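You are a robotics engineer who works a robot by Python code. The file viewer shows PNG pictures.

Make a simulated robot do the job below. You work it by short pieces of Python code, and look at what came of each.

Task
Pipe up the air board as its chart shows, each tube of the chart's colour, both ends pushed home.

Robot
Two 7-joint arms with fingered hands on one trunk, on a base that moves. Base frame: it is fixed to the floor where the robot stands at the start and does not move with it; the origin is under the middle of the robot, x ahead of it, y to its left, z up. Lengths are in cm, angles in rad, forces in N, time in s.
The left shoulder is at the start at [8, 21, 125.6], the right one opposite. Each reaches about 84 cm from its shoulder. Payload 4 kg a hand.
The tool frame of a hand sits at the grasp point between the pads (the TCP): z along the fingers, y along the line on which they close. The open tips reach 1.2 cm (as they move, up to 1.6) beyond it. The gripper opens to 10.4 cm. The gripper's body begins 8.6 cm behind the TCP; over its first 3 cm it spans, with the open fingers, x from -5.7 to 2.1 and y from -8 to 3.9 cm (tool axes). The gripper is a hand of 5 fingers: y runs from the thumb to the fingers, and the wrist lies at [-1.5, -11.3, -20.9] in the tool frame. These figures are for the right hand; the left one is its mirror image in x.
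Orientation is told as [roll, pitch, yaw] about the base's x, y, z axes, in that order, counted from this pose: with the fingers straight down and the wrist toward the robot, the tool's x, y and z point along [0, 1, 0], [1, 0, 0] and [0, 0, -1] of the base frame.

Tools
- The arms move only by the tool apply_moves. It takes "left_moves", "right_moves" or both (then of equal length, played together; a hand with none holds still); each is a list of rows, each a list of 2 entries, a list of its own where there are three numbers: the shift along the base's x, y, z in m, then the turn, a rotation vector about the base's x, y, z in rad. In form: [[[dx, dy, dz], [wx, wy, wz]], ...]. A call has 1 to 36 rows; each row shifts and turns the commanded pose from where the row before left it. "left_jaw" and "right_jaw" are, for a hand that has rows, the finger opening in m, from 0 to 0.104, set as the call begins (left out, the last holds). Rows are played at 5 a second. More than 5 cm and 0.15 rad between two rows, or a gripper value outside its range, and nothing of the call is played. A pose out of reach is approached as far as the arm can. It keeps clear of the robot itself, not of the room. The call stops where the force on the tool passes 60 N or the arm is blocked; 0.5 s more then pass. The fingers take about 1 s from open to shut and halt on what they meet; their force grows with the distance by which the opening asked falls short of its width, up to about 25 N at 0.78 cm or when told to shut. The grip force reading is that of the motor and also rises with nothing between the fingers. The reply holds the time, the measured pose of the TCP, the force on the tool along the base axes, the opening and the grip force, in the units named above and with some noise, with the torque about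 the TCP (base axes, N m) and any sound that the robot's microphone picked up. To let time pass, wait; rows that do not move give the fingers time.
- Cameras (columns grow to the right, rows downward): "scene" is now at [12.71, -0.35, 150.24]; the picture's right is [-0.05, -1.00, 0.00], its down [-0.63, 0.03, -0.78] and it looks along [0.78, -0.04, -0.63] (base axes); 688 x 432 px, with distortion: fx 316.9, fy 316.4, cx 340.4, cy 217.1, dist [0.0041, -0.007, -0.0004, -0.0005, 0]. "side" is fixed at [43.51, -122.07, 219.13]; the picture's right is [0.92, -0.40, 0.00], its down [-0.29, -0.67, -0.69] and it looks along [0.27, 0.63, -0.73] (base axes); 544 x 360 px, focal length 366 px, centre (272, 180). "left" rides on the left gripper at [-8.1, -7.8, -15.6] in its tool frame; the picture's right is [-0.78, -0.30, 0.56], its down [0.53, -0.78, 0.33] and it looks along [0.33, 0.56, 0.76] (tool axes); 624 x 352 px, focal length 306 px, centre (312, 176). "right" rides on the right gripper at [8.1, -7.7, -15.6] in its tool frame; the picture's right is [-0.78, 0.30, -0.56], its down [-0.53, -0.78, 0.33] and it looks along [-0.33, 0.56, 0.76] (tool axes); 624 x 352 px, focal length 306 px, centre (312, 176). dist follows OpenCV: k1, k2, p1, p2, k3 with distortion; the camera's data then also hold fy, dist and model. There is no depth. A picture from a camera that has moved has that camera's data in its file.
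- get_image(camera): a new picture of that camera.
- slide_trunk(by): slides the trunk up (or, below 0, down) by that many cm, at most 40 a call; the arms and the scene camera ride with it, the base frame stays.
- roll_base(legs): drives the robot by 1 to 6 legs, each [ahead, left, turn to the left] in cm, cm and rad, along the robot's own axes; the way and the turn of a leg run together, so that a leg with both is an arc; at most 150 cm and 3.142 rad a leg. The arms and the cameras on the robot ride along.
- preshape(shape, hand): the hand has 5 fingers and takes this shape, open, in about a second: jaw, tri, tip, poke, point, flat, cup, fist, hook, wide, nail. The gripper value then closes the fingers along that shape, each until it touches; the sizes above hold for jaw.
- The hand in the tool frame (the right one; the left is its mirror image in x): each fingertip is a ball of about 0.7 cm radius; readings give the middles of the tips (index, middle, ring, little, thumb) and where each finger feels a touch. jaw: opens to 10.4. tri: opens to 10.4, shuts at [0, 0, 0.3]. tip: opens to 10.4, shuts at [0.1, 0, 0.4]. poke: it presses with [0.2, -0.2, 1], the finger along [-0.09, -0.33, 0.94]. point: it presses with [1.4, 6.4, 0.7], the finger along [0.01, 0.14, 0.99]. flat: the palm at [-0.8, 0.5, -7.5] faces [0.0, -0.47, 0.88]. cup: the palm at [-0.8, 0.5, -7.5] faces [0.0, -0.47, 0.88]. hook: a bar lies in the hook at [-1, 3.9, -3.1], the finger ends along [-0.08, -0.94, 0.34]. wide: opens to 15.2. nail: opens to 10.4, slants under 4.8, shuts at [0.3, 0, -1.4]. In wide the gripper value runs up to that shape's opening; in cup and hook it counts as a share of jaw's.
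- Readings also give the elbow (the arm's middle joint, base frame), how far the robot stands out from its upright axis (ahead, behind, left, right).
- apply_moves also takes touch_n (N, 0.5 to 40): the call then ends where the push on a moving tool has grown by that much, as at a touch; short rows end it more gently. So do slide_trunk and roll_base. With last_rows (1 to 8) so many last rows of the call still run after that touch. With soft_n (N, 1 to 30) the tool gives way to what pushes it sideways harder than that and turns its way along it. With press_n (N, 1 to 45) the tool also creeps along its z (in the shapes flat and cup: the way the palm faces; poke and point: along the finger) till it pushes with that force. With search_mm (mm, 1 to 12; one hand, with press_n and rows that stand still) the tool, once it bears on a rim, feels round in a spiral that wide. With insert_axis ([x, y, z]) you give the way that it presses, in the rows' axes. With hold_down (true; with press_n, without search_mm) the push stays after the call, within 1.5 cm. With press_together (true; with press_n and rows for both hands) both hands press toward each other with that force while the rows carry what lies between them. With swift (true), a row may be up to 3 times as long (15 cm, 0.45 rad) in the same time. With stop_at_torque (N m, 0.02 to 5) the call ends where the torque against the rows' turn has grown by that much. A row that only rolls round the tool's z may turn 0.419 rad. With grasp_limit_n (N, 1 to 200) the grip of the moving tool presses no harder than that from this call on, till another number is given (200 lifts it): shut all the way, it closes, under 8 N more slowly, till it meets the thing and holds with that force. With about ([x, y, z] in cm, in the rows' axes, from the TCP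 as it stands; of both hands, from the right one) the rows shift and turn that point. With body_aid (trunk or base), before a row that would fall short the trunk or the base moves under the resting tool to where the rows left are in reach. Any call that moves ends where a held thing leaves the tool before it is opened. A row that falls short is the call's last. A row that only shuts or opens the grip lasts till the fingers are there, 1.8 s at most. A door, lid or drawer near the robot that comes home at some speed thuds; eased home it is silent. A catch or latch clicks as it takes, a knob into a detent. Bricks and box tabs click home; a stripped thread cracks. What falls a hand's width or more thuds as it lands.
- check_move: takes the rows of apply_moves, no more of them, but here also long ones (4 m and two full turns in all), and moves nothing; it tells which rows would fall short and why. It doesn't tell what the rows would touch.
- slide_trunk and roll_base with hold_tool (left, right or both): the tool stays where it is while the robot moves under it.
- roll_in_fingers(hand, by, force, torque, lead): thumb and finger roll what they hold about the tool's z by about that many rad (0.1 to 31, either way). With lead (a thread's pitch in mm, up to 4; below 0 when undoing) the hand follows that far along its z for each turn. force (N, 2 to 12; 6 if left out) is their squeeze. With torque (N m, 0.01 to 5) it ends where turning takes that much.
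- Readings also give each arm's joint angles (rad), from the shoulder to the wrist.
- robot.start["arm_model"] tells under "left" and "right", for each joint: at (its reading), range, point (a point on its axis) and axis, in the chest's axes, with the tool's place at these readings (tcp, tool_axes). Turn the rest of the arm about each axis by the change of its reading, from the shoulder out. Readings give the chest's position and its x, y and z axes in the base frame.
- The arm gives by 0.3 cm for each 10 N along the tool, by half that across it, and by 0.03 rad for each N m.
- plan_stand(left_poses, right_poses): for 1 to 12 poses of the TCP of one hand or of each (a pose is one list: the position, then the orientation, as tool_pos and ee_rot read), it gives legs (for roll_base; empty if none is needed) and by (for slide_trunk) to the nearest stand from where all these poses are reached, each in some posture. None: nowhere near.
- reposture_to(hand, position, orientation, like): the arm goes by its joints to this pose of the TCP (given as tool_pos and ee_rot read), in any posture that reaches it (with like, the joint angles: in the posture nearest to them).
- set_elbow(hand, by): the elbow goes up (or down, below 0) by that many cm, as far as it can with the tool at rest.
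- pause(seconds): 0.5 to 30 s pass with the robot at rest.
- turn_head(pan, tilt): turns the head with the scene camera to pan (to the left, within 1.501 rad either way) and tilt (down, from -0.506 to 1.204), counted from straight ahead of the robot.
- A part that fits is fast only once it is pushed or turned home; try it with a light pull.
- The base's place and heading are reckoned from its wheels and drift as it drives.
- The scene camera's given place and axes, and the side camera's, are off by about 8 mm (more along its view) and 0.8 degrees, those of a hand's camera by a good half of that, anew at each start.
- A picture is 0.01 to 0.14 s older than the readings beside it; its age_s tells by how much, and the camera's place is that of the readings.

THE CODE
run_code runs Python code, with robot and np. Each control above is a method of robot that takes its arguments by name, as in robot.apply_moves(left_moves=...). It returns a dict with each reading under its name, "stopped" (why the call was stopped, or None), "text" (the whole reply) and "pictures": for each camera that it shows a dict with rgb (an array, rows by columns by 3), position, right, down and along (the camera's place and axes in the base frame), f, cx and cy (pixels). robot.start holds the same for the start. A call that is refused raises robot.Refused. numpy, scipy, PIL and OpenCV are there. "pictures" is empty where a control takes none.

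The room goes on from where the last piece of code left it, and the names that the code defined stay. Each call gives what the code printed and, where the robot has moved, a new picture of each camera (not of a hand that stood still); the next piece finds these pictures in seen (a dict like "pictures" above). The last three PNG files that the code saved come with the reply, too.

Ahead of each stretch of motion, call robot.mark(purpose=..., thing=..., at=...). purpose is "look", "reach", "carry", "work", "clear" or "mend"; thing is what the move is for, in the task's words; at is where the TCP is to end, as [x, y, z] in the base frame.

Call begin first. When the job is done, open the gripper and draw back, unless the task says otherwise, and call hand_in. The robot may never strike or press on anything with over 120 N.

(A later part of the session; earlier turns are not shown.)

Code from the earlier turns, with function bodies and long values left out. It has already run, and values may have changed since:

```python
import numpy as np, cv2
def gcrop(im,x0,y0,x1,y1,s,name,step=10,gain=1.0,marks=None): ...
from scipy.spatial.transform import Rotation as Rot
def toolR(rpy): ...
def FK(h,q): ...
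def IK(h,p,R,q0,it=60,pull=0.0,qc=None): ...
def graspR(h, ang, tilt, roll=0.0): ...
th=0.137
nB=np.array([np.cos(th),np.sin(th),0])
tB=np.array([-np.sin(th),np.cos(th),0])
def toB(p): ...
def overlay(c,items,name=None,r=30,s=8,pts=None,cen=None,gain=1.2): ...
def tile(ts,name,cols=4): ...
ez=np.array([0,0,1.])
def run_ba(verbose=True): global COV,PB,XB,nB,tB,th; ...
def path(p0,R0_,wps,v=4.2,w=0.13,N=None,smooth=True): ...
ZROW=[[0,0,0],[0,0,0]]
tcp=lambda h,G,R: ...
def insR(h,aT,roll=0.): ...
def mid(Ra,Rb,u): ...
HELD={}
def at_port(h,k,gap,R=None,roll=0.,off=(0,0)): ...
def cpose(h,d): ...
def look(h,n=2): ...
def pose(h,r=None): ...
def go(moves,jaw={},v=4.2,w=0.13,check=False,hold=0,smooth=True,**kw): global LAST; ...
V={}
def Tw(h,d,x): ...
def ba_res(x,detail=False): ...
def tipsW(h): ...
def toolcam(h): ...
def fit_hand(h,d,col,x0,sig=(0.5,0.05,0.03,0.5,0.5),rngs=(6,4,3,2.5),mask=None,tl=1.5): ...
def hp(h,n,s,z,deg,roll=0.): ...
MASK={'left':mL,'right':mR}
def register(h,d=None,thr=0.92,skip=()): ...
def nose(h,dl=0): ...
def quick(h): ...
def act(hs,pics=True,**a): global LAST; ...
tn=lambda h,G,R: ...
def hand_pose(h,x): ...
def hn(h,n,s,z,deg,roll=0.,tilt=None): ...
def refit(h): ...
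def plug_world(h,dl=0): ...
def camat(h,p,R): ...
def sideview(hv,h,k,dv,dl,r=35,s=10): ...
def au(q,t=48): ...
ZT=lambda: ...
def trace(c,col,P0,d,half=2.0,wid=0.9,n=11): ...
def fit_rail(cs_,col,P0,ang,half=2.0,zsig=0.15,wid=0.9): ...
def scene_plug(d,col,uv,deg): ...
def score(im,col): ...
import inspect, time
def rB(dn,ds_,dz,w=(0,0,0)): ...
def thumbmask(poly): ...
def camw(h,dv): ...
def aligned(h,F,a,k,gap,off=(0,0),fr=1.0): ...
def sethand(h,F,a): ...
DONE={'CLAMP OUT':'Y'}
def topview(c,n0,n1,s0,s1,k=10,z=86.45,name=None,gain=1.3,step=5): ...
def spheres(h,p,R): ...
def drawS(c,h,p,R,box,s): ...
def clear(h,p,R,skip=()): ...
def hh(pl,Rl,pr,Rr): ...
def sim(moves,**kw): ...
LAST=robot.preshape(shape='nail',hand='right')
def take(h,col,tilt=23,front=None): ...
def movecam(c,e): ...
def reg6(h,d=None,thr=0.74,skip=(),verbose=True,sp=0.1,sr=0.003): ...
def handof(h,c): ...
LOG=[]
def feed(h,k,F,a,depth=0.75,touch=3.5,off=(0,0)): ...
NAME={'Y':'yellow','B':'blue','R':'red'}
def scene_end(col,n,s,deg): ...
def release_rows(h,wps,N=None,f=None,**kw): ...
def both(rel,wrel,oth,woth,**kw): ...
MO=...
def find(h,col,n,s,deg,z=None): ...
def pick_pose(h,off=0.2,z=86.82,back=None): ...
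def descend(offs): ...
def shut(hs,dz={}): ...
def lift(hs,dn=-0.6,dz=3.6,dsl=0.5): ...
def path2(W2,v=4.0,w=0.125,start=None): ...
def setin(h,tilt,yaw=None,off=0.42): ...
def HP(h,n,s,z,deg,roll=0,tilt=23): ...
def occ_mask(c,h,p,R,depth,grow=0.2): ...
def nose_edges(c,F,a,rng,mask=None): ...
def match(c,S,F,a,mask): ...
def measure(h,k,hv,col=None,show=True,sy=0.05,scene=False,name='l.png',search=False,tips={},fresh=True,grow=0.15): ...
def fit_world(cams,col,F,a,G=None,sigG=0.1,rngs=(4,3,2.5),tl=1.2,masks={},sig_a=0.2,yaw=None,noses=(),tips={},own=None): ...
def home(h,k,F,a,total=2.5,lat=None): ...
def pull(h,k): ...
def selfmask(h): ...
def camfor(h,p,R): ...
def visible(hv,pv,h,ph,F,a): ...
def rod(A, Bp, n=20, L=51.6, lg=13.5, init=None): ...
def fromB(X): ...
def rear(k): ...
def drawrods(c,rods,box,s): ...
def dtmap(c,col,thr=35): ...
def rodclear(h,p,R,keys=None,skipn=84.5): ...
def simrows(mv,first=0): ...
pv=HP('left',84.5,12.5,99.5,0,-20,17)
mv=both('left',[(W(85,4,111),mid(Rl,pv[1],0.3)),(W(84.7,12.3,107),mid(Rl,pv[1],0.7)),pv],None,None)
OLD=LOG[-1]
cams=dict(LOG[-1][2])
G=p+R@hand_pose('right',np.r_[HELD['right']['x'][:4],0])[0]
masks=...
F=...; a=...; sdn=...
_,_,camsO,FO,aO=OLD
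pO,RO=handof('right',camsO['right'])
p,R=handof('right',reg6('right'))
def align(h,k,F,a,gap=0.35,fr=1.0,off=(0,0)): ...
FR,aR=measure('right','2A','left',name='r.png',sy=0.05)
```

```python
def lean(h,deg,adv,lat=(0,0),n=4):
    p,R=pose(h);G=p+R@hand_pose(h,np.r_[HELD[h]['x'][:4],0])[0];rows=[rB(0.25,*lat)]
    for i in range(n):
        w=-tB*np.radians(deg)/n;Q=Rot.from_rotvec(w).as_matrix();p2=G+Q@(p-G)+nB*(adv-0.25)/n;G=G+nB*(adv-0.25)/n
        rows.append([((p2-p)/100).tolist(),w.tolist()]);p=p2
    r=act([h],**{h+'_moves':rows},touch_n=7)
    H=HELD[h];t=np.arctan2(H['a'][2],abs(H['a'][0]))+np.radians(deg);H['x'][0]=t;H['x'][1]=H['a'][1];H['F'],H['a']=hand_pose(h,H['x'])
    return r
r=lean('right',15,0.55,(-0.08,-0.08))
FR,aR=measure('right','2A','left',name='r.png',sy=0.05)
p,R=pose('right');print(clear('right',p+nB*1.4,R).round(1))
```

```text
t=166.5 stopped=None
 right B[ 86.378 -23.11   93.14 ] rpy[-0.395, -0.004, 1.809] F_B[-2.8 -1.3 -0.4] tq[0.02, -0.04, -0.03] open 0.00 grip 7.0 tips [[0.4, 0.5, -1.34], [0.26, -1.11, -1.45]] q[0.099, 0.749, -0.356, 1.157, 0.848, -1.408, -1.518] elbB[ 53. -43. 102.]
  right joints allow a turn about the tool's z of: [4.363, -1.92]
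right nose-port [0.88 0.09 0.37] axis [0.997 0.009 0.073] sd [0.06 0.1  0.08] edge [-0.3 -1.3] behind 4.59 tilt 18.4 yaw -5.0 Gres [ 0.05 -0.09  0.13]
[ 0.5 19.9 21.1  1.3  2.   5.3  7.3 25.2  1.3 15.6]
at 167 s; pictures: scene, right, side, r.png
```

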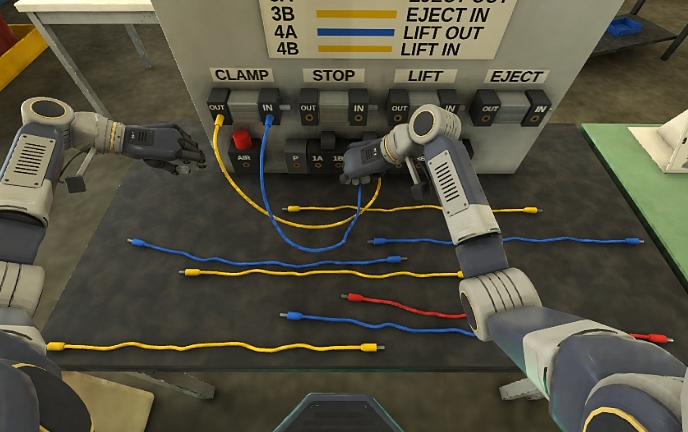

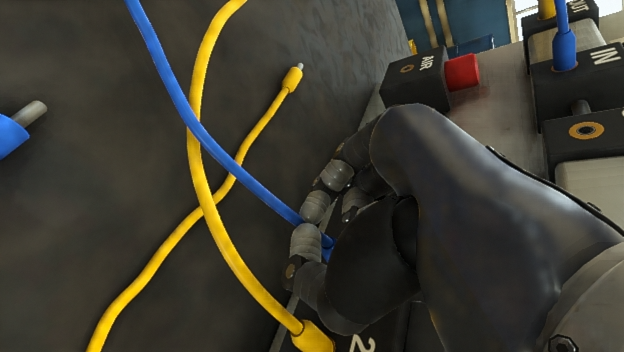

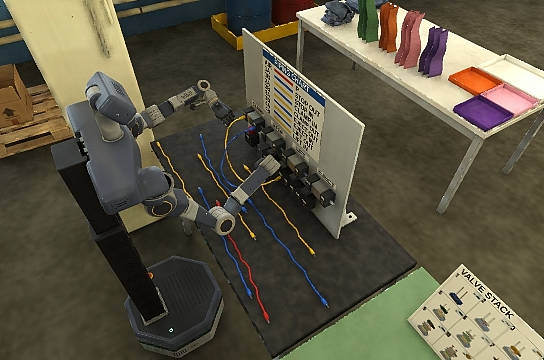

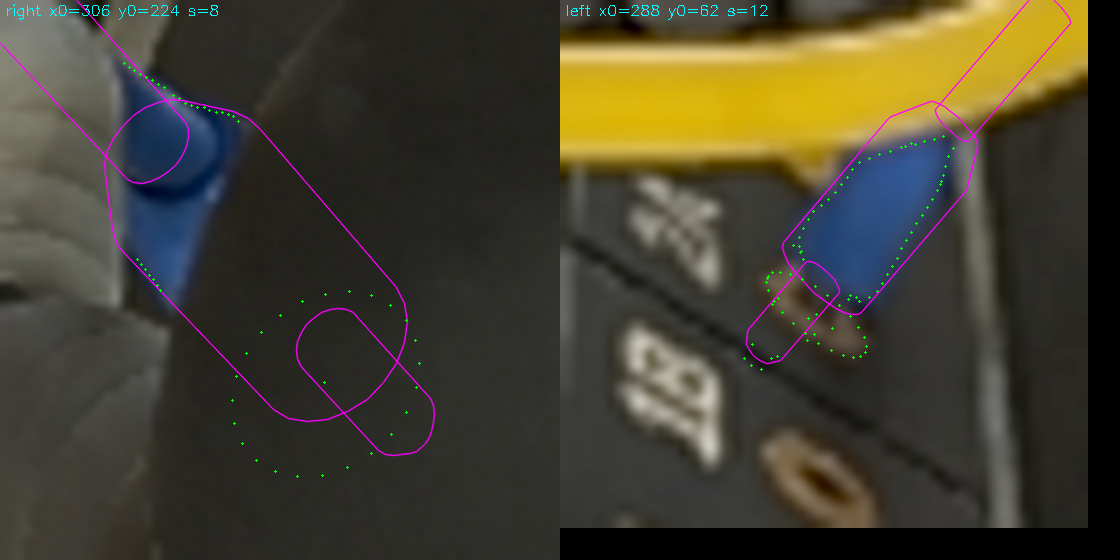

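```python
def pinch(h):
    p,R=handof(h,reg6(h,verbose=False));return p+R@hand_pose(h,np.r_[HELD[h]['x'][:4],0])[0]
e=toB(pinch('right')-PB['ports']['2A']);print('pinch-port',e)
if home('right','2A',FR,aR,lat=(-e[1]*0.7,0.06-e[2])):
    pull('right','2A')
FR,aR=measure('right','2A','left',name='r.png',sy=0.05)
```

```text
pinch-port [-5.086 -0.052 -0.215]
t=169.0 stopped=None
 right B[ 88.089 -23.218  92.53 ] rpy[-0.387, -0.004, 1.811] F_B[-13.4  -1.3  -8.9] tq[0.08, -0.21, 0.01] open 0.00 grip 25.3 tips [[0.44, 0.43, -1.32], [0.29, -1.01, -1.36]] q[0.082, 0.801, -0.349, 1.049, 0.864, -1.379, -1.559] elbB[ 55. -42. 104.]
  left_mean force: [-0.27, -0.18, 0.27]
  right_mean force: [-13.12, -3.43, -8.73]
  right joints allow a turn about the tool's z of: [4.189, -1.745]
right nose-port [2.36 0.4  1.06] axis [0.957 0.044 0.288] sd [0.13 0.18 0.08] edge [-0.2  0.3] behind 4.68 tilt 5.4 yaw -3.0 Gres [-0.   -0.03 -0.02]
at 174 s; pictures: scene, right, side, r.png
```

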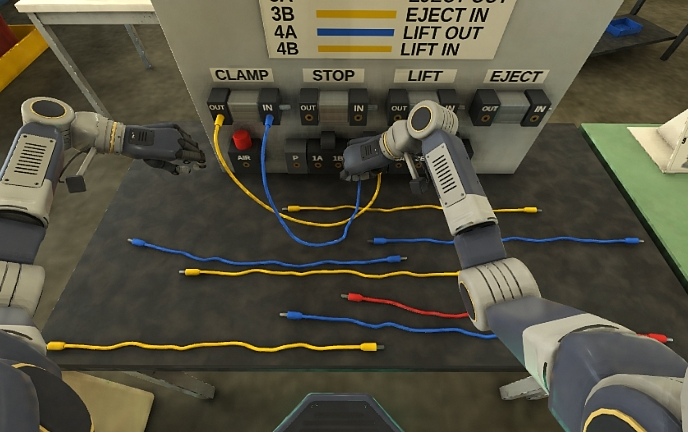

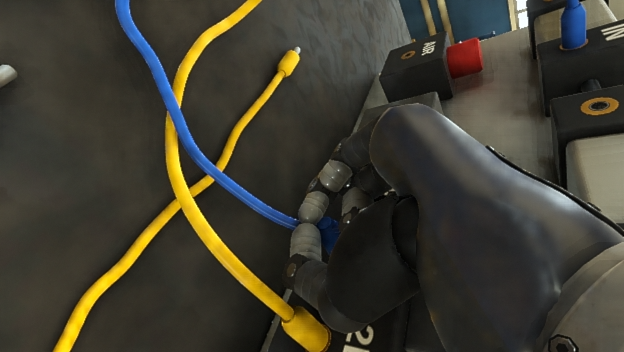

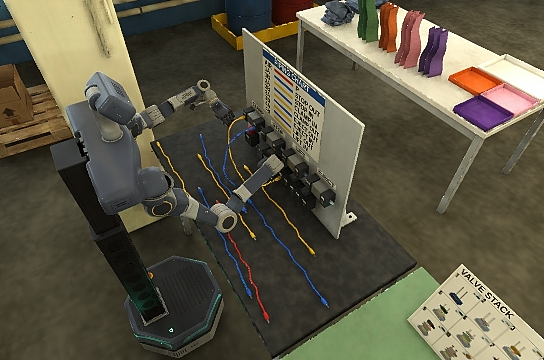

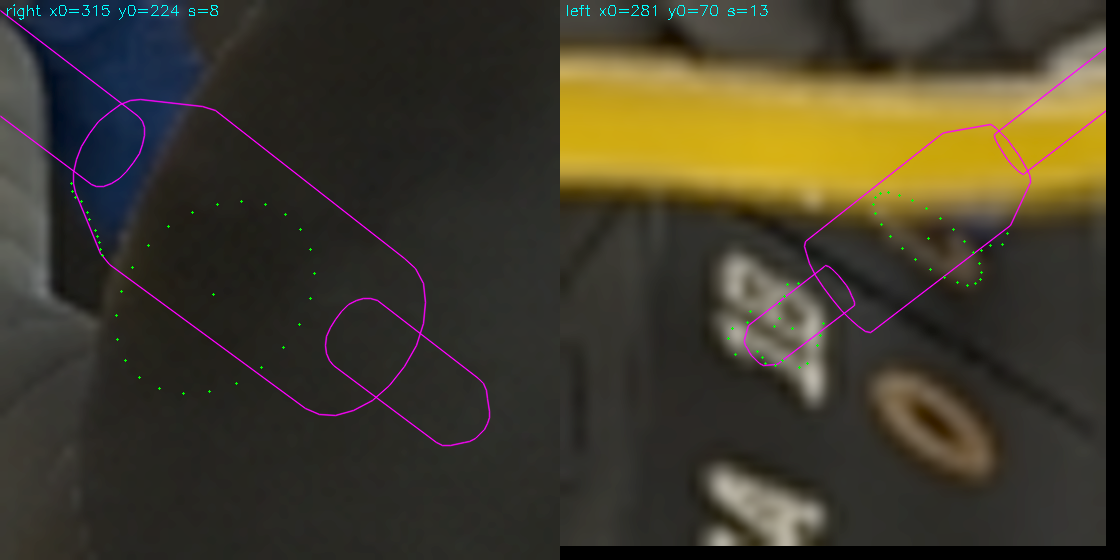

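```python
p,R=pose('right')
robot.mark(purpose='mend',thing='blue tube in 2A',at=(p-nB*1.6+ez*0.6).round(1).tolist())
r=act(['right'],right_moves=[rB(-0.7,0,0),rB(-0.7,0,0),rB(-0.6,0,0),rB(-0.25,0,0)])
a0=gcrop(V['right']['rgb'],270,190,360,280,6,None,gain=1.8)
print('pinch-port',toB(pinch('right')-PB['ports']['2A']))
V['left']=look('left',3);a1=gcrop(V['left']['rgb'],285,50,345,105,10,None,gain=1.6,step=5);tile([a0,a1],'l.png')
```

```text
t=176.5 stopped=None
 right B[ 86.24 -23.01  93.12] rpy[-0.394, -0.006, 1.806] F_B[-2.6 -0.4 -1.1] tq[0.02, 0.01, -0.02] open 0.00 grip 21.5 tips [[0.46, 0.5, -1.25], [0.26, -0.98, -1.41]] q[0.098, 0.745, -0.354, 1.169, 0.845, -1.412, -1.513] elbB[ 53. -43. 102.]
  right joints allow a turn about the tool's z of: [4.363, -1.92]
pinch-port [-5.297  0.024 -0.056]
at 178 s; pictures: scene, right, side, l.png
```

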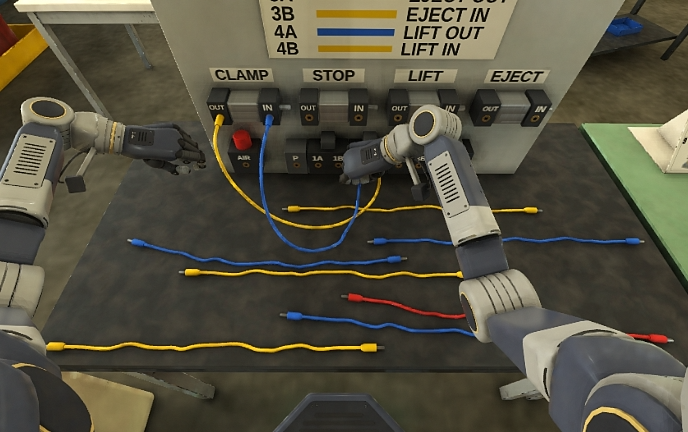

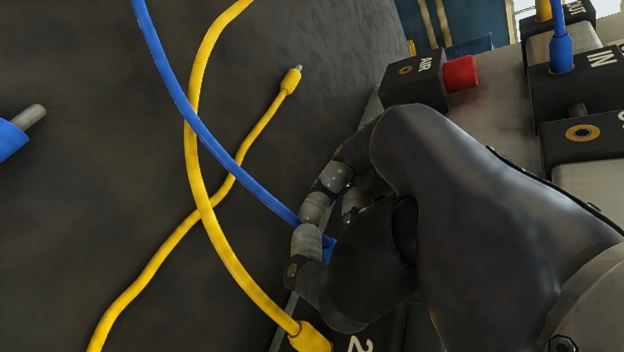

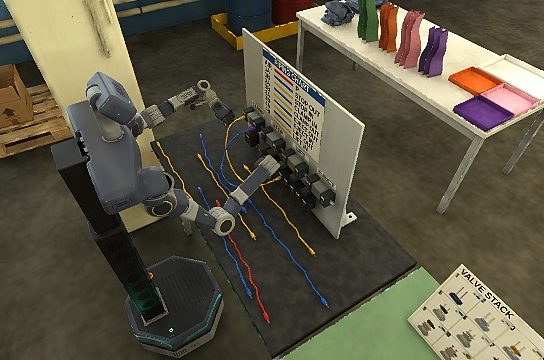

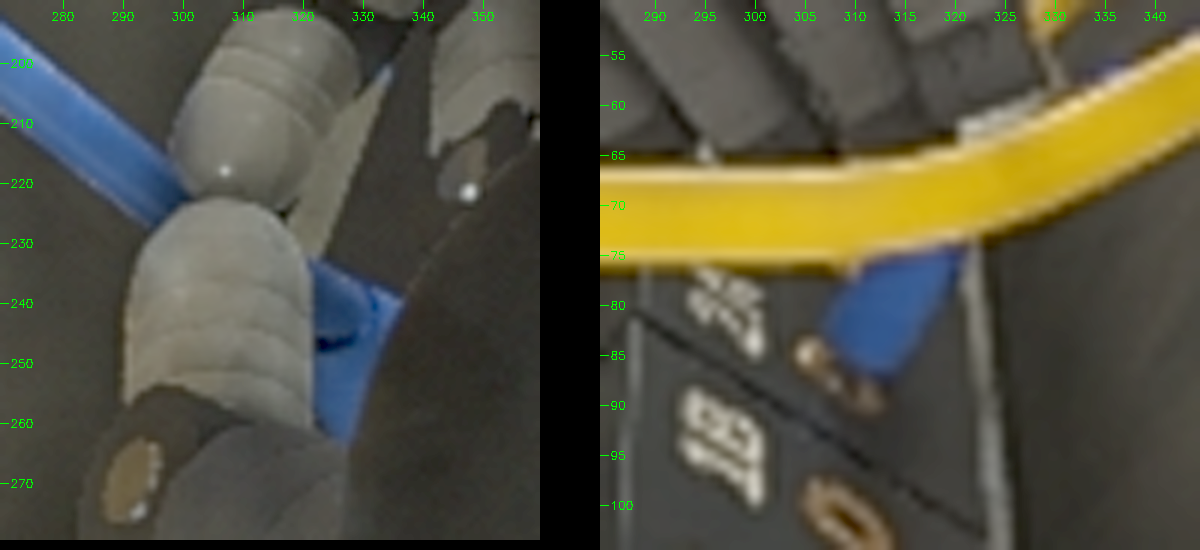

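```python
Rn=graspR('right',th+np.radians(4),np.radians(30));Gn=PB['ports']['2A']-nB*4.45-ez*0.1
dp=pose('right')[0]-handof('right',reg6('right',verbose=False))[0]
pn=tn('right',Gn,Rn)+dp;print(toB(pn),clear('right',pn+nB*0.9,Rn).round(1))
robot.mark(purpose='mend',thing='blue tube in 2A',at=pn.round(1).tolist())
rows=[ZROW]+path(*pose('right'),[(pn,Rn)],N=3)
r=act(['right'],right_moves=rows,right_jaw=0.011)
V['right']=look('right',2);V['left']=look('left',4)
a0=gcrop(V['right']['rgb'],270,190,360,280,6,None,gain=1.8);a1=gcrop(V['left']['rgb'],285,50,345,105,10,None,gain=1.6,step=5);tile([a0,a1],'l.png');print(tipsW('right'))
```

```text
[ 87.142 -22.95   92.775] [ 1.1 19.9 21.2  1.9  3.2  5.9  7.  25.3  1.3 15.8]
t=180.0 stopped=None
 right B[ 87.257 -23.172  93.01 ] rpy[-0.522, 0.002, 1.778] F_B[-0.1 -0.8 -0.7] tq[0.0, 0.02, 0.0] open 1.23 grip 0.1 tips [[0.27, 1.31, -1.45], [0.28, -1.31, -1.49]] q[0.108, 0.672, -0.36, 1.246, 0.801, -1.299, -1.559] elbB[ 52. -42. 101.]
  right joints allow a turn about the tool's z of: [4.363, -2.094]
[[ 86.293 -21.648  94.004]
 [ 86.443 -24.263  94.041]]
at 180 s; pictures: scene, right, side, l.png
```

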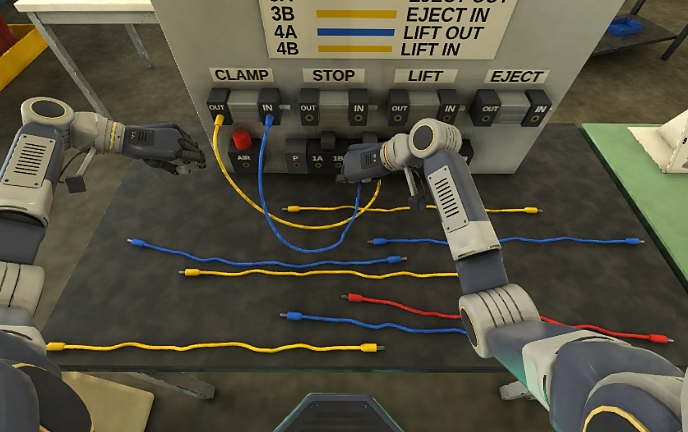

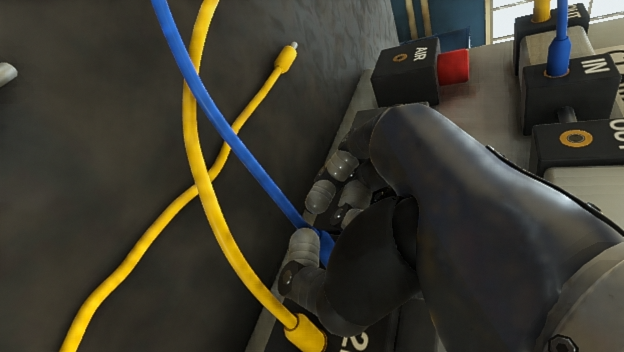

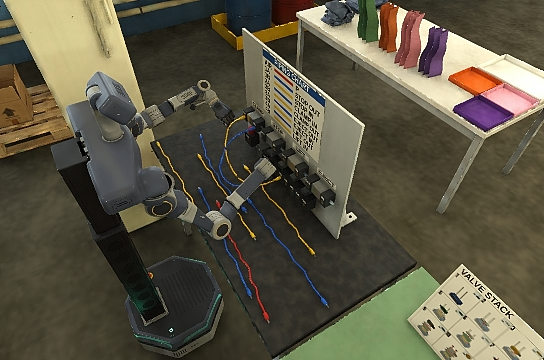

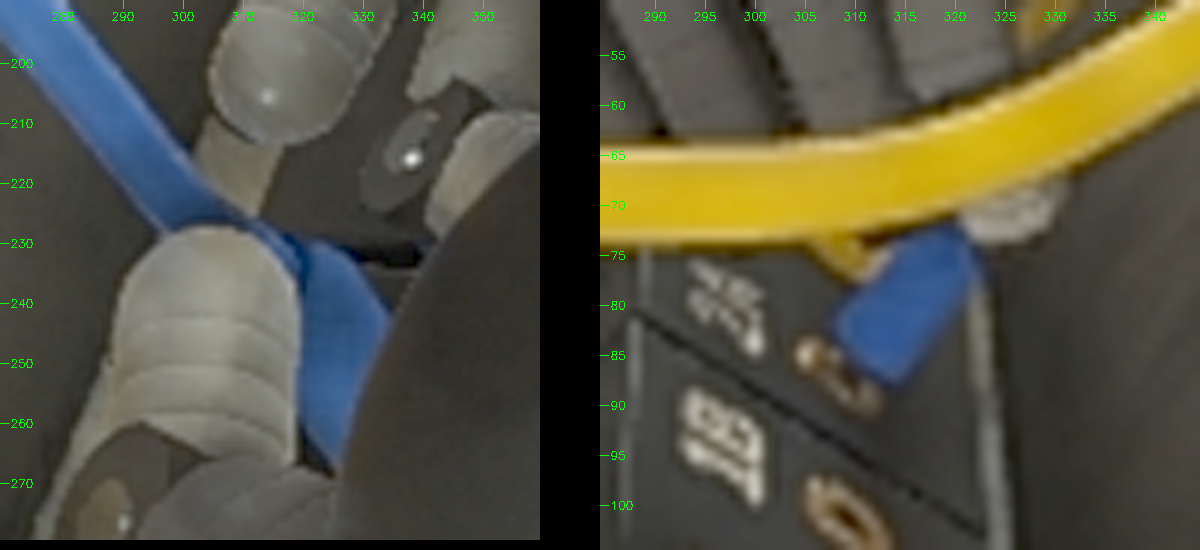

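```python
cams={'right':reg6('right'),'left':reg6('left')};P0=PB['ports']['2A']
p,R=handof('right',cams['right'])
masks={'right':MO['right'],'left':occ_mask(cams['left'],'right',p,R,50,0.15)|(cv2.dilate((score(V['left']['rgb'],'Y')>40).astype(np.uint8),np.ones((5,5),np.uint8))>0)}
F,a,E,sdn,sda,eb=fit_world(cams,'B',P0-nB*0.5,nB,P0,sigG=0.08,masks=masks,noses=[],rngs=(3,2.5,2.5),tl=1.0)
print(toB(F+a*1.4-P0),toB(a),sdn,'rear',toB(F-a*2.72-P0),'tips mid',tipsW('right').mean(0)-toB(P0)+toB(p-pose('right')[0]))
tile([overlay(cams[q],[(F,a)],r=35 if q=='right' else 20,s=8 if q=='right' else 14,pts=E[q][:,:2],gain=1.6) for q in cams],'l.png')
```

```text
right reg 2 ports dB [ 0.01 -0.05  0.01] mrad [1.  1.5 0.6] rms 0.08
left reg 5 ports dB [ 0.01 -0.    0.08] mrad [-1.2 -1.6 -0.8] rms 0.09
[0.734 0.017 0.009] [0.999 0.013 0.029] [0.066 0.058 0.063] rear [-3.384 -0.037 -0.11 ] tips mid [-4.443  0.23  -0.002]
at 180 s; pictures: l.png
```

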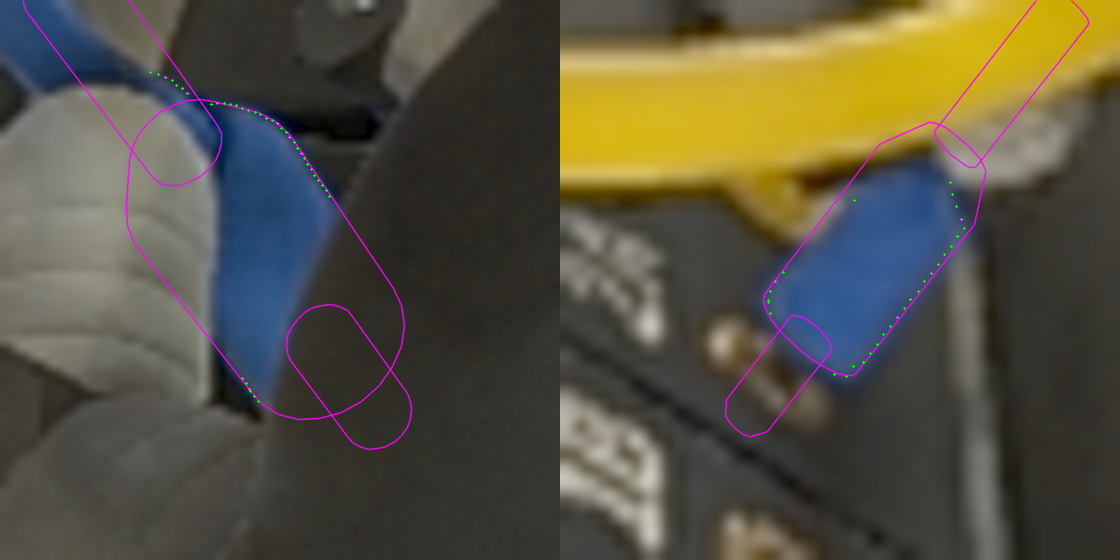

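```python
r=act(['right'],right_moves=[rB(0.4,-0.17,-0.12),ZROW])
r=act(['right'],right_moves=[ZROW]*2,right_jaw=0,grasp_limit_n=25)
a0=gcrop(V['right']['rgb'],270,190,360,280,6,None,gain=1.8);print(tipsW('right').mean(0)-toB(P0))
V['left']=look('left',4);a1=gcrop(V['left']['rgb'],285,50,345,105,10,None,gain=1.6,step=5);tile([a0,a1],'l.png')
```

```text
t=180.7 stopped=None
 right B[ 87.606 -23.423  92.75 ] rpy[-0.52, 0.002, 1.778] F_B[-0.6  0.8  0.4] tq[-0.01, 0.02, 0.01] open 1.23 grip 0.0 tips [[0.27, 1.31, -1.45], [0.28, -1.31, -1.49]] q[0.11, 0.684, -0.356, 1.223, 0.808, -1.297, -1.573] elbB[ 52. -42. 101.]
  right joints allow a turn about the tool's z of: [4.363, -2.094]
t=182.8 stopped=None
 right B[ 87.583 -23.44   92.73 ] rpy[-0.522, 0.002, 1.778] F_B[0.6 0.3 0.1] tq[0.0, 0.03, 0.05] open 0.00 grip 11.5 tips [[0.5, 0.58, -1.29], [0.36, -1.01, -1.37]] q[0.112, 0.682, -0.358, 1.223, 0.808, -1.295, -1.574] elbB[ 52. -42. 101.]
  left_mean force: [0.12, 0.18, -0.01]
  right_mean force: [-0.51, 0.65, 0.08]
  right joints allow a turn about the tool's z of: [4.363, -2.094]
[-4.053 -0.488 -0.366]
at 183 s; pictures: scene, right, side, l.png
```

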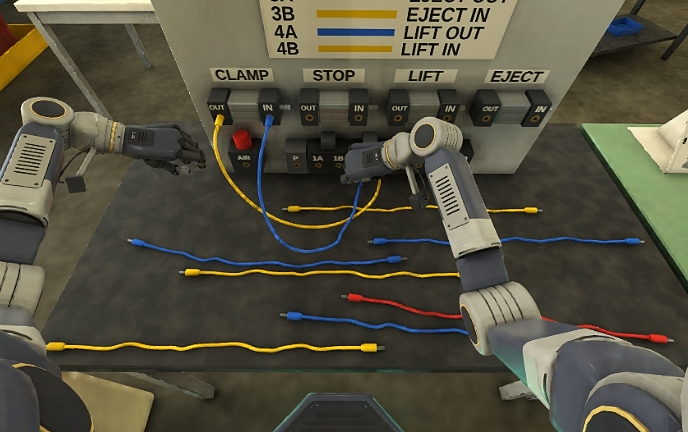

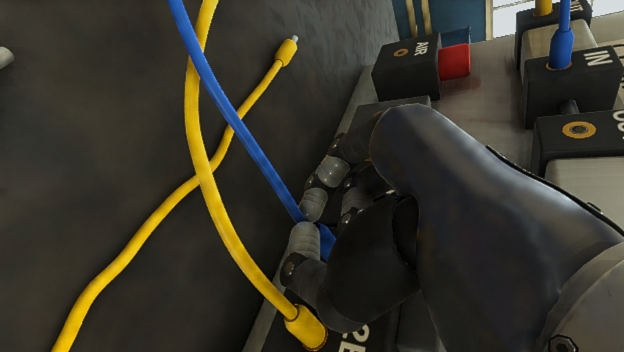

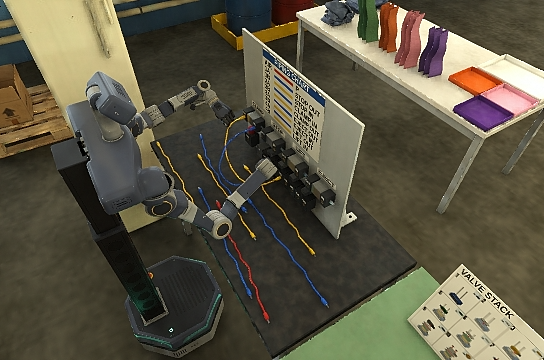

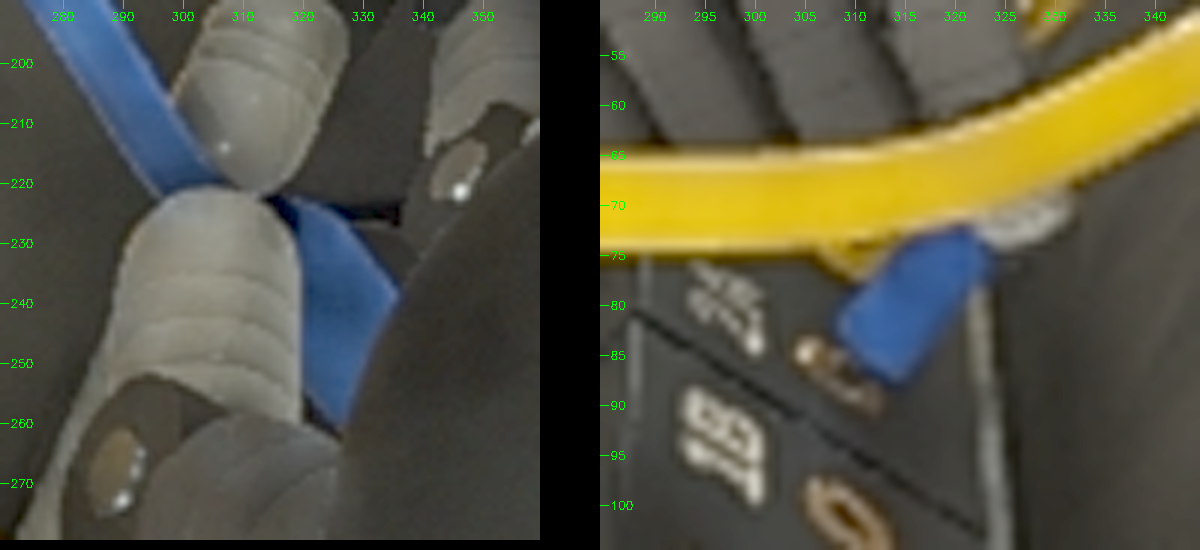

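```python
p,R=pose('right')
robot.mark(purpose='work',thing='blue tube into 2A',at=(p+nB*1.2).round(1).tolist())
r=act(['right'],right_moves=[rB(0.15,0.17,0.22)]+[rB(0.3,0,0)]*7+[ZROW]*2,touch_n=25)
if 'snap' in str(r.get('heard','')): pull('right','2A')
a0=gcrop(V['right']['rgb'],270,190,360,280,6,None,gain=1.8);print(tipsW('right').mean(0)-toB(P0))
V['left']=look('left',4);a1=gcrop(V['left']['rgb'],285,50,345,105,10,None,gain=1.6,step=5);tile([a0,a1],'l.png')
```

```text
t=185.3 stopped=stopped in row 9 (right hand): the force on the tool changed by as much as was asked; the commanded pose now lies on the row's line, as far along as the tool got
 right B[ 88.573 -23.226  92.73 ] rpy[-0.503, 0.006, 1.789] F_B[-6.9 -0.9  2.3] tq[-0.01, -0.03, -0.01] open 0.15 grip 22.8 tips [[0.37, 0.64, -1.4], [0.34, -0.97, -1.6]] q[0.094, 0.726, -0.354, 1.154, 0.822, -1.292, -1.587] elbB[ 53. -43. 102.]
  right_touch: [[0.02, -0.03, -0.93], None, None, None, [-0.12, -0.5, -1.15]]
  right joints allow a turn about the tool's z of: [4.363, -1.92]
  heard: snap
  stopped in row 9 (right hand): the force on the tool changed by as much as was asked; the commanded pose now lies on the row's line, as far along as the tool got
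t=186.4 stopped=None
 right B[ 88.053 -23.042  92.77 ] rpy[-0.509, 0.005, 1.787] F_B[6.7 0.9 2.3] tq[-0.04, 0.09, 0.04] open 0.01 grip 25.1 tips [[0.43, 0.49, -1.35], [0.33, -0.97, -1.49]] q[0.101, 0.705, -0.356, 1.194, 0.813, -1.3, -1.571] elbB[ 53. -42. 102.]
  left_mean force: [0.53, -0.09, -0.15]
  right_mean force: [6.74, 1.88, 1.81]
  right joints allow a turn about the tool's z of: [4.363, -2.094]
[-3.593  0.066 -0.193]
at 186 s; pictures: scene, right, side, l.png
```

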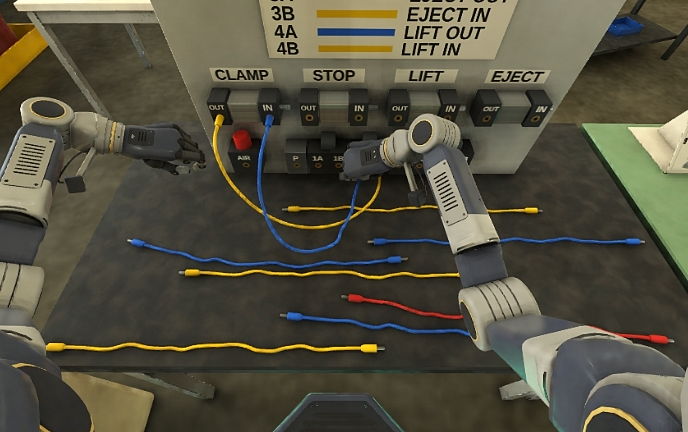

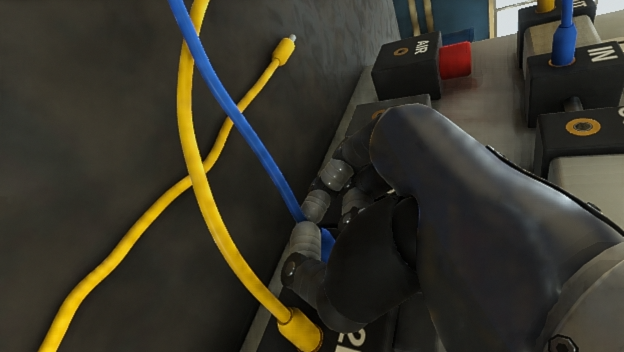

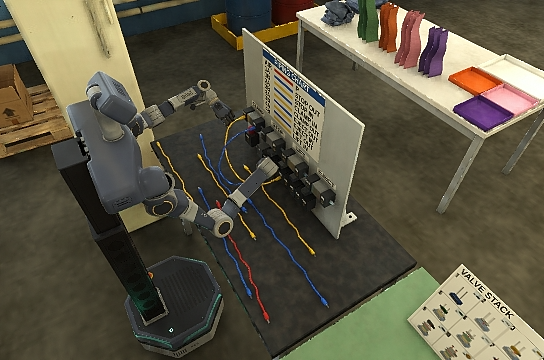

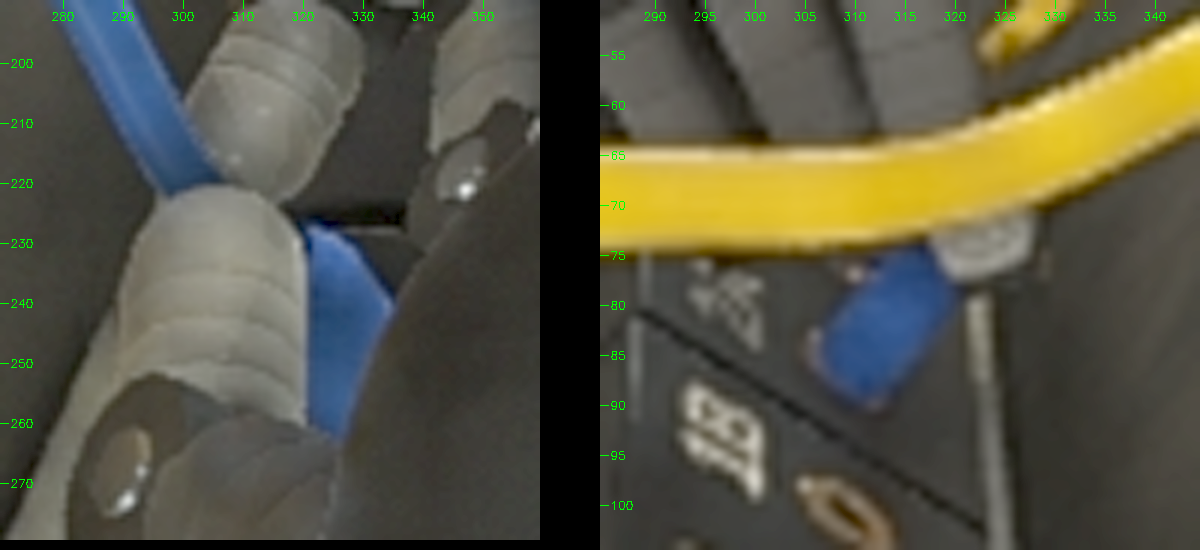

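```python
DONE['2A']='B';HELD.pop('right',None);LIVE=['Y1','2A'];BACK=4.1
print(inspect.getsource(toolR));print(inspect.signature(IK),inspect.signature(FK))
R0_=np.array([[0,1,0],[1,0,0],[0,0,-1.]]).T
def rpy(R): return Rot.from_matrix(R@R0_.T).as_euler('xyz')
p,R=pose('right',LAST);print(rpy(R),LAST['right_ee_rot'])
def P6(pr,ds=0,dn=0): return (pr[0]-tB*ds-nB*dn).round(2).tolist()+rpy(pr[1]).round(4).tolist()
def port_pose(h,k,tilt=22,roll=0): P=toB(PB['ports'][k]);return HP(h,P[0]-3.6,P[1],P[2],0,roll,tilt)
r=robot.plan_stand(left_poses=[P6(HP('left',83.6,-34,86.85,90,tilt=25))]);print({k:v for k,v in r.items() if k in('legs','by')},r['text'][:300])
```

```text
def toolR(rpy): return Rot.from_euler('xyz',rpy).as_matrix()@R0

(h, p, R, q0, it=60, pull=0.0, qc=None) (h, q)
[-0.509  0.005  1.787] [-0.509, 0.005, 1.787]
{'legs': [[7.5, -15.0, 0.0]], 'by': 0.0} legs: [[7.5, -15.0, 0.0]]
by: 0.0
at 186 s; pictures: scene, side
```

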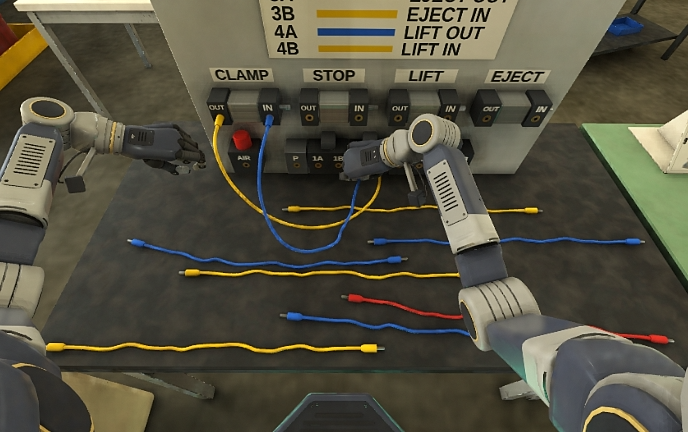

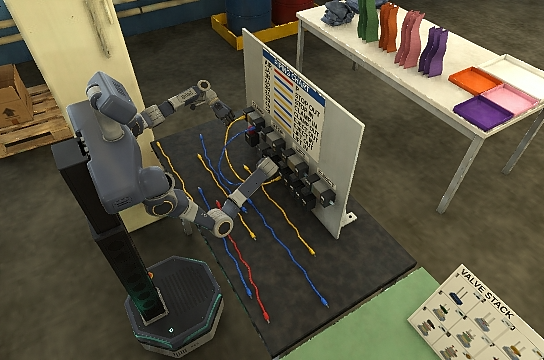

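```python
def pk(h,n,s,deg=None): return HP(h,n,s,86.85,deg if deg is not None else (90 if h=='left' else -90),tilt=25)
T={'Y2R':('right',pk('right',83.2,-62.2)),'Y2out':('right',HP('right',80,-86,92,-90,tilt=25)),'Y2L':('left',pk('left',83.6,-34.5)),'3B':('left',port_pose('left','3B',15)),'EI':('right',port_pose('right','EJECT IN',12)),
'B2L':('left',pk('left',74.4,-30.7)),'3A':('left',port_pose('left','3A',15)),'B3L':('left',pk('left',73,23.3,75)),'B3R':('right',pk('right',69.7,-28)),'LO':('left',port_pose('left','LIFT OUT',12)),'4A':('right',port_pose('right','4A',12)),
'Y3L':('left',pk('left',66.4,9.3)),'Y3R':('right',pk('right',66.2,-42.2)),'LI':('left',port_pose('left','LIFT IN',12)),'4B':('right',port_pose('right','4B',12,-15)),'B2R':('right',pk('right',74.4,-82.5)),'EO':('right',port_pose('right','EJECT OUT',12)),
'RL':('left',pk('left',60.6,-24.7,82)),'RR':('right',pk('right',53.3,-76,-95)),'AIR':('left',port_pose('left','AIR',18,-35)),'P':('right',port_pose('right','P',15,15)),'B4L':('left',pk('left',57,-12.8,85)),'B4R':('right',pk('right',52.2,-64.3,-93)),'SO':('left',port_pose('left','STOP OUT',12)),'1A':('right',port_pose('right','1A',12)),'Y4L':('left',pk('left',51.5,30.4)),'Y4R':('right',pk('right',51.5,-21.5)),'SI':('left',port_pose('left','STOP IN',12)),'1B':('right',port_pose('right','1B',12))}
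t0=time.time();SHS=[20,10,0,-8,-14,-20,-26,-32]
print('     ',SHS)
for k,(h,pr) in T.items():
    o=''
    for ds in SHS:
        r=robot.plan_stand(**{h+'_poses':[P6(pr,ds)]});o+='  . ' if r.get('legs') is None else ('  OK' if not r['legs'] and not r['by'] else ('  t ' if not r['legs'] else '  - '))
    print('%-6s'%k,o)
print(time.time()-t0)
```

```text
[20, 10, 0, -8, -14, -20, -26, -32]
Y2R      -   t   OK  OK  OK  OK  OK  OK
Y2out    -   -   -   t   OK  OK  OK  OK
Y2L      -   -   -   -   -   t   OK  OK
3B       -   -   -   -   -   -   -   - 
EI       -   -   -   -   -   -   -   - 
B2L      -   -   -   OK  OK  OK  OK  OK
3A       -   -   -   -   -   -   -   - 
B3L      OK  OK  OK  OK  OK  t   -   - 
B3R      OK  OK  OK  OK  OK  t   -   - 
LO       -   -   -   -   -   -   -   - 
4A       -   -   -   -   -   -   -   - 
Y3L      OK  OK  OK  OK  OK  OK  OK  OK
Y3R      OK  OK  OK  OK  OK  OK  OK  OK
LI       -   -   -   -   -   -   -   - 
4B       -   -   -   -   -   -   -   - 
B2R      -   -   t   OK  OK  OK  OK  OK
EO       -   -   -   -   -   -   -   - 
RL       -   -   OK  OK  OK  OK  OK  OK
RR       -   OK  OK  OK  OK  OK  OK  OK
AIR      -   -   -   -   -   -   -   - 
P        -   -   -   -   -   -   -   - 
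B4L      -   OK  OK  OK  OK  OK  OK  OK
B4R      OK  OK  OK  OK  OK  OK  OK  OK
SO       -   -   -   -   -   -   -   - 
1A       -   -   -   -   -   -   -   - 
Y4L      OK  OK  OK  OK  OK  OK  -   - 
Y4R      OK  OK  OK  OK  OK  -   -   - 
SI       -   -   -   -   -   -   -   - 
1B       -   -   -   -   -   -   -   - 
91.28645181655884
at 186 s; pictures: scene, side
```

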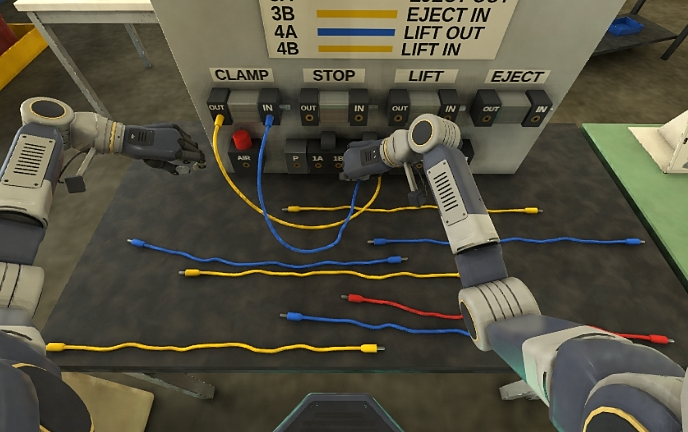

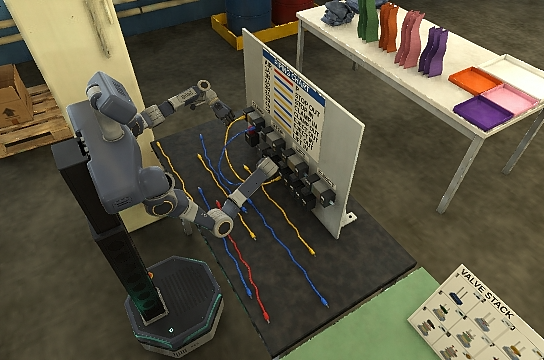

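```python
def longrow(h,pr,ds=0,dn=0):
    p,R=pose(h,LAST);q=pr[0]-tB*ds-nB*dn
    return [[((q-p)/100).tolist(),Rot.from_matrix(pr[1]@R.T).as_rotvec().tolist()]]
def reach(h,pr,ds=0,dn=0):
    t=robot.check_move(**{h+'_moves':longrow(h,pr,ds,dn)})['text'].split('\n')[0];return t
print(reach(*T['3B'],0)[:300]);print(robot.plan_stand(left_poses=[P6(T['3B'][1],-14)])['text'],robot.plan_stand(right_poses=[P6(T['EI'][1],-14)])['text'])
t0=time.time()
CF=[(0,0),(-14,0),(-14,4),(-18,4),(-22,4),(-24,0)]
print('     ',CF)
for k,(h,pr) in T.items():
    print('%-6s'%k,''.join('   OK  ' if 'every row' in reach(h,pr,ds,dn) else '   -   ' for ds,dn in CF))
print(time.time()-t0)
```

```text
left hand would fall short: row 1 (row 1: the arm would meet the other arm; short by 4.7 cm and 0.035 rad; the last pose is in reach with the trunk moved by -15.0 cm; with body_aid the robot looks for a place from which the rows are in reach)
legs: [[7.5, 0.0, 0.0]]
by: 0.0 legs: [[7.5, 0.0, 0.0]]
by: 0.0
      [(0, 0), (-14, 0), (-14, 4), (-18, 4), (-22, 4), (-24, 0)]
Y2R       OK     OK     OK     OK     OK     OK  
Y2out     OK     OK     OK     OK     OK     OK  
Y2L       -      OK     OK     OK     OK     OK  
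3B        -      OK     OK     OK     OK     OK  
EI        OK     OK     OK     OK     OK     OK  
B2L       -      OK     OK     OK     OK     OK  
3A        OK     OK     OK     OK     OK     OK  
B3L       OK     OK     OK     OK     OK     OK  
B3R       OK     OK     OK     OK     OK     OK  
LO        OK     OK     OK     OK     OK     OK  
4A        OK     OK     OK     OK     OK     OK  
Y3L       OK     OK     OK     OK     OK     OK  
Y3R       OK     OK     OK     OK     OK     OK  
LI        -      OK     -      OK     OK     OK  
4B        OK     OK     OK     OK     OK     OK  
B2R       OK     OK     OK     OK     OK     OK  
EO        OK     OK     OK     OK     OK     OK  
RL        OK     OK     OK     OK     OK     OK  
RR        OK     OK     OK     OK     OK     OK  
AIR       OK     -      -      -      -      -   
P         OK     OK     OK     OK     -      -   
B4L       OK     OK     OK     OK     OK     OK  
B4R       OK     OK     OK     OK     OK     OK  
SO        OK     OK     OK     OK     OK     OK  
1A        OK     OK     OK     OK     -      -   
Y4L       OK     OK     OK     OK     OK     OK  
Y4R       OK     OK     OK     OK     OK     OK  
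SI        OK     OK     OK     OK     OK     OK  
1B        OK     OK     OK     OK     OK     -   
47.75350785255432
at 186 s; pictures: scene, side
```

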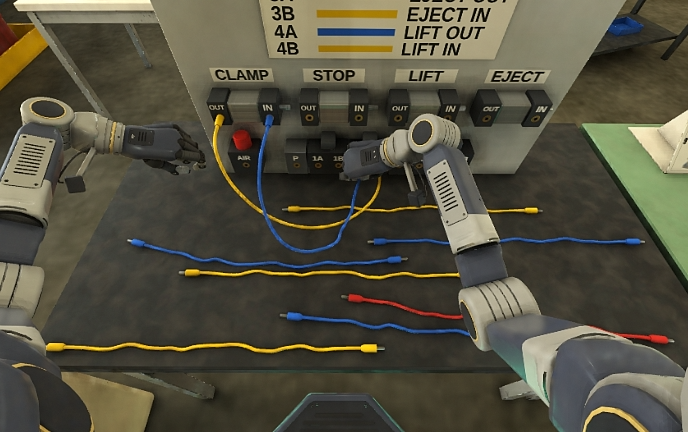

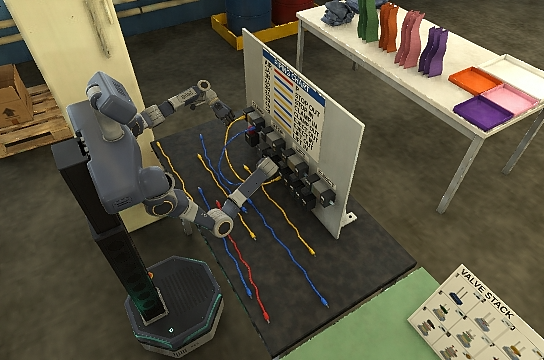

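```python
for h,k,rolls in(('left','AIR',(0,-15,-25,-35,-45,-55)),('right','P',(0,10,20,30))):
    for ro in rolls:
        o=[]
        for t in(8,22):
            pr=port_pose(h,k,t,ro);pr=(pr[0]-nB*(0.9 if t<10 else 0),pr[1]);c_=clear(h,*pr);o.append((t,rodclear(h,*pr),'blk %.1f knob %.1f up %.1f tab %.1f plugs %.1f'%(c_[:2].min(),c_[2:4].min(),c_[4],c_[6],c_[7:].min()),'OK' if 'every row' in reach(h,pr) else 'no'))
        print(h,k,ro,o)
```

```text
left AIR 0 [(8, {'Y1': -0.5, '2A': 6.4}, 'blk -0.3 knob 0.2 up 1.0 tab 7.2 plugs -0.1', 'OK'), (22, {'Y1': -0.3, '2A': 6.5}, 'blk 0.1 knob 0.5 up 1.9 tab 7.2 plugs 1.3', 'OK')]
left AIR -15 [(8, {'Y1': 1.8, '2A': 7.3}, 'blk -0.2 knob 0.2 up 1.4 tab 7.1 plugs 1.8', 'OK'), (22, {'Y1': 1.7, '2A': 7.4}, 'blk 0.3 knob 0.4 up 2.2 tab 7.1 plugs 1.8', 'OK')]
left AIR -25 [(8, {'Y1': 3.1, '2A': 8.2}, 'blk -0.2 knob 0.2 up 2.0 tab 7.0 plugs 3.0', 'OK'), (22, {'Y1': 3.0, '2A': 8.1}, 'blk 0.2 knob 0.4 up 2.7 tab 7.0 plugs 3.0', 'OK')]
left AIR -35 [(8, {'Y1': 3.8, '2A': 9.2}, 'blk -0.2 knob 0.2 up 3.1 tab 6.5 plugs 4.4', 'OK'), (22, {'Y1': 3.9, '2A': 9.1}, 'blk 0.2 knob 0.4 up 3.2 tab 6.4 plugs 4.0', 'OK')]
left AIR -45 [(8, {'Y1': 4.4, '2A': 9.6}, 'blk -0.3 knob 0.2 up 4.0 tab 5.9 plugs 5.1', 'no'), (22, {'Y1': 4.4, '2A': 9.7}, 'blk 0.2 knob 0.5 up 3.9 tab 5.9 plugs 5.0', 'OK')]
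left AIR -55 [(8, {'Y1': 5.3, '2A': 9.9}, 'blk -0.3 knob 0.3 up 5.0 tab 5.4 plugs 6.1', 'no'), (22, {'Y1': 5.2, '2A': 10.1}, 'blk -0.0 knob 0.8 up 5.0 tab 5.4 plugs 6.1', 'no')]
right P 0 [(8, {'Y1': 8.5, '2A': 3.7}, 'blk -0.2 knob 4.0 up 1.0 tab 7.2 plugs 3.3', 'OK'), (22, {'Y1': 8.1, '2A': 3.4}, 'blk 0.2 knob 4.9 up 2.0 tab 7.2 plugs 3.3', 'OK')]
right P 10 [(8, {'Y1': 9.2, '2A': 4.9}, 'blk -0.2 knob 2.8 up 1.3 tab 7.2 plugs 4.7', 'OK'), (22, {'Y1': 8.7, '2A': 4.7}, 'blk 0.3 knob 3.9 up 2.2 tab 7.2 plugs 4.3', 'OK')]
right P 20 [(8, {'Y1': 9.7, '2A': 5.4}, 'blk -0.1 knob 1.8 up 1.6 tab 7.1 plugs 5.4', 'OK'), (22, {'Y1': 7.7, '2A': 5.4}, 'blk 0.3 knob 3.1 up 2.5 tab 7.0 plugs 5.3', 'OK')]
right P 30 [(8, {'Y1': 7.4, '2A': 6.2}, 'blk -0.1 knob 1.2 up 1.6 tab 6.8 plugs 6.2', 'OK'), (22, {'Y1': 5.8, '2A': 6.2}, 'blk 0.3 knob 2.6 up 3.0 tab 6.7 plugs 6.4', 'OK')]
at 186 s; pictures: scene, side
```

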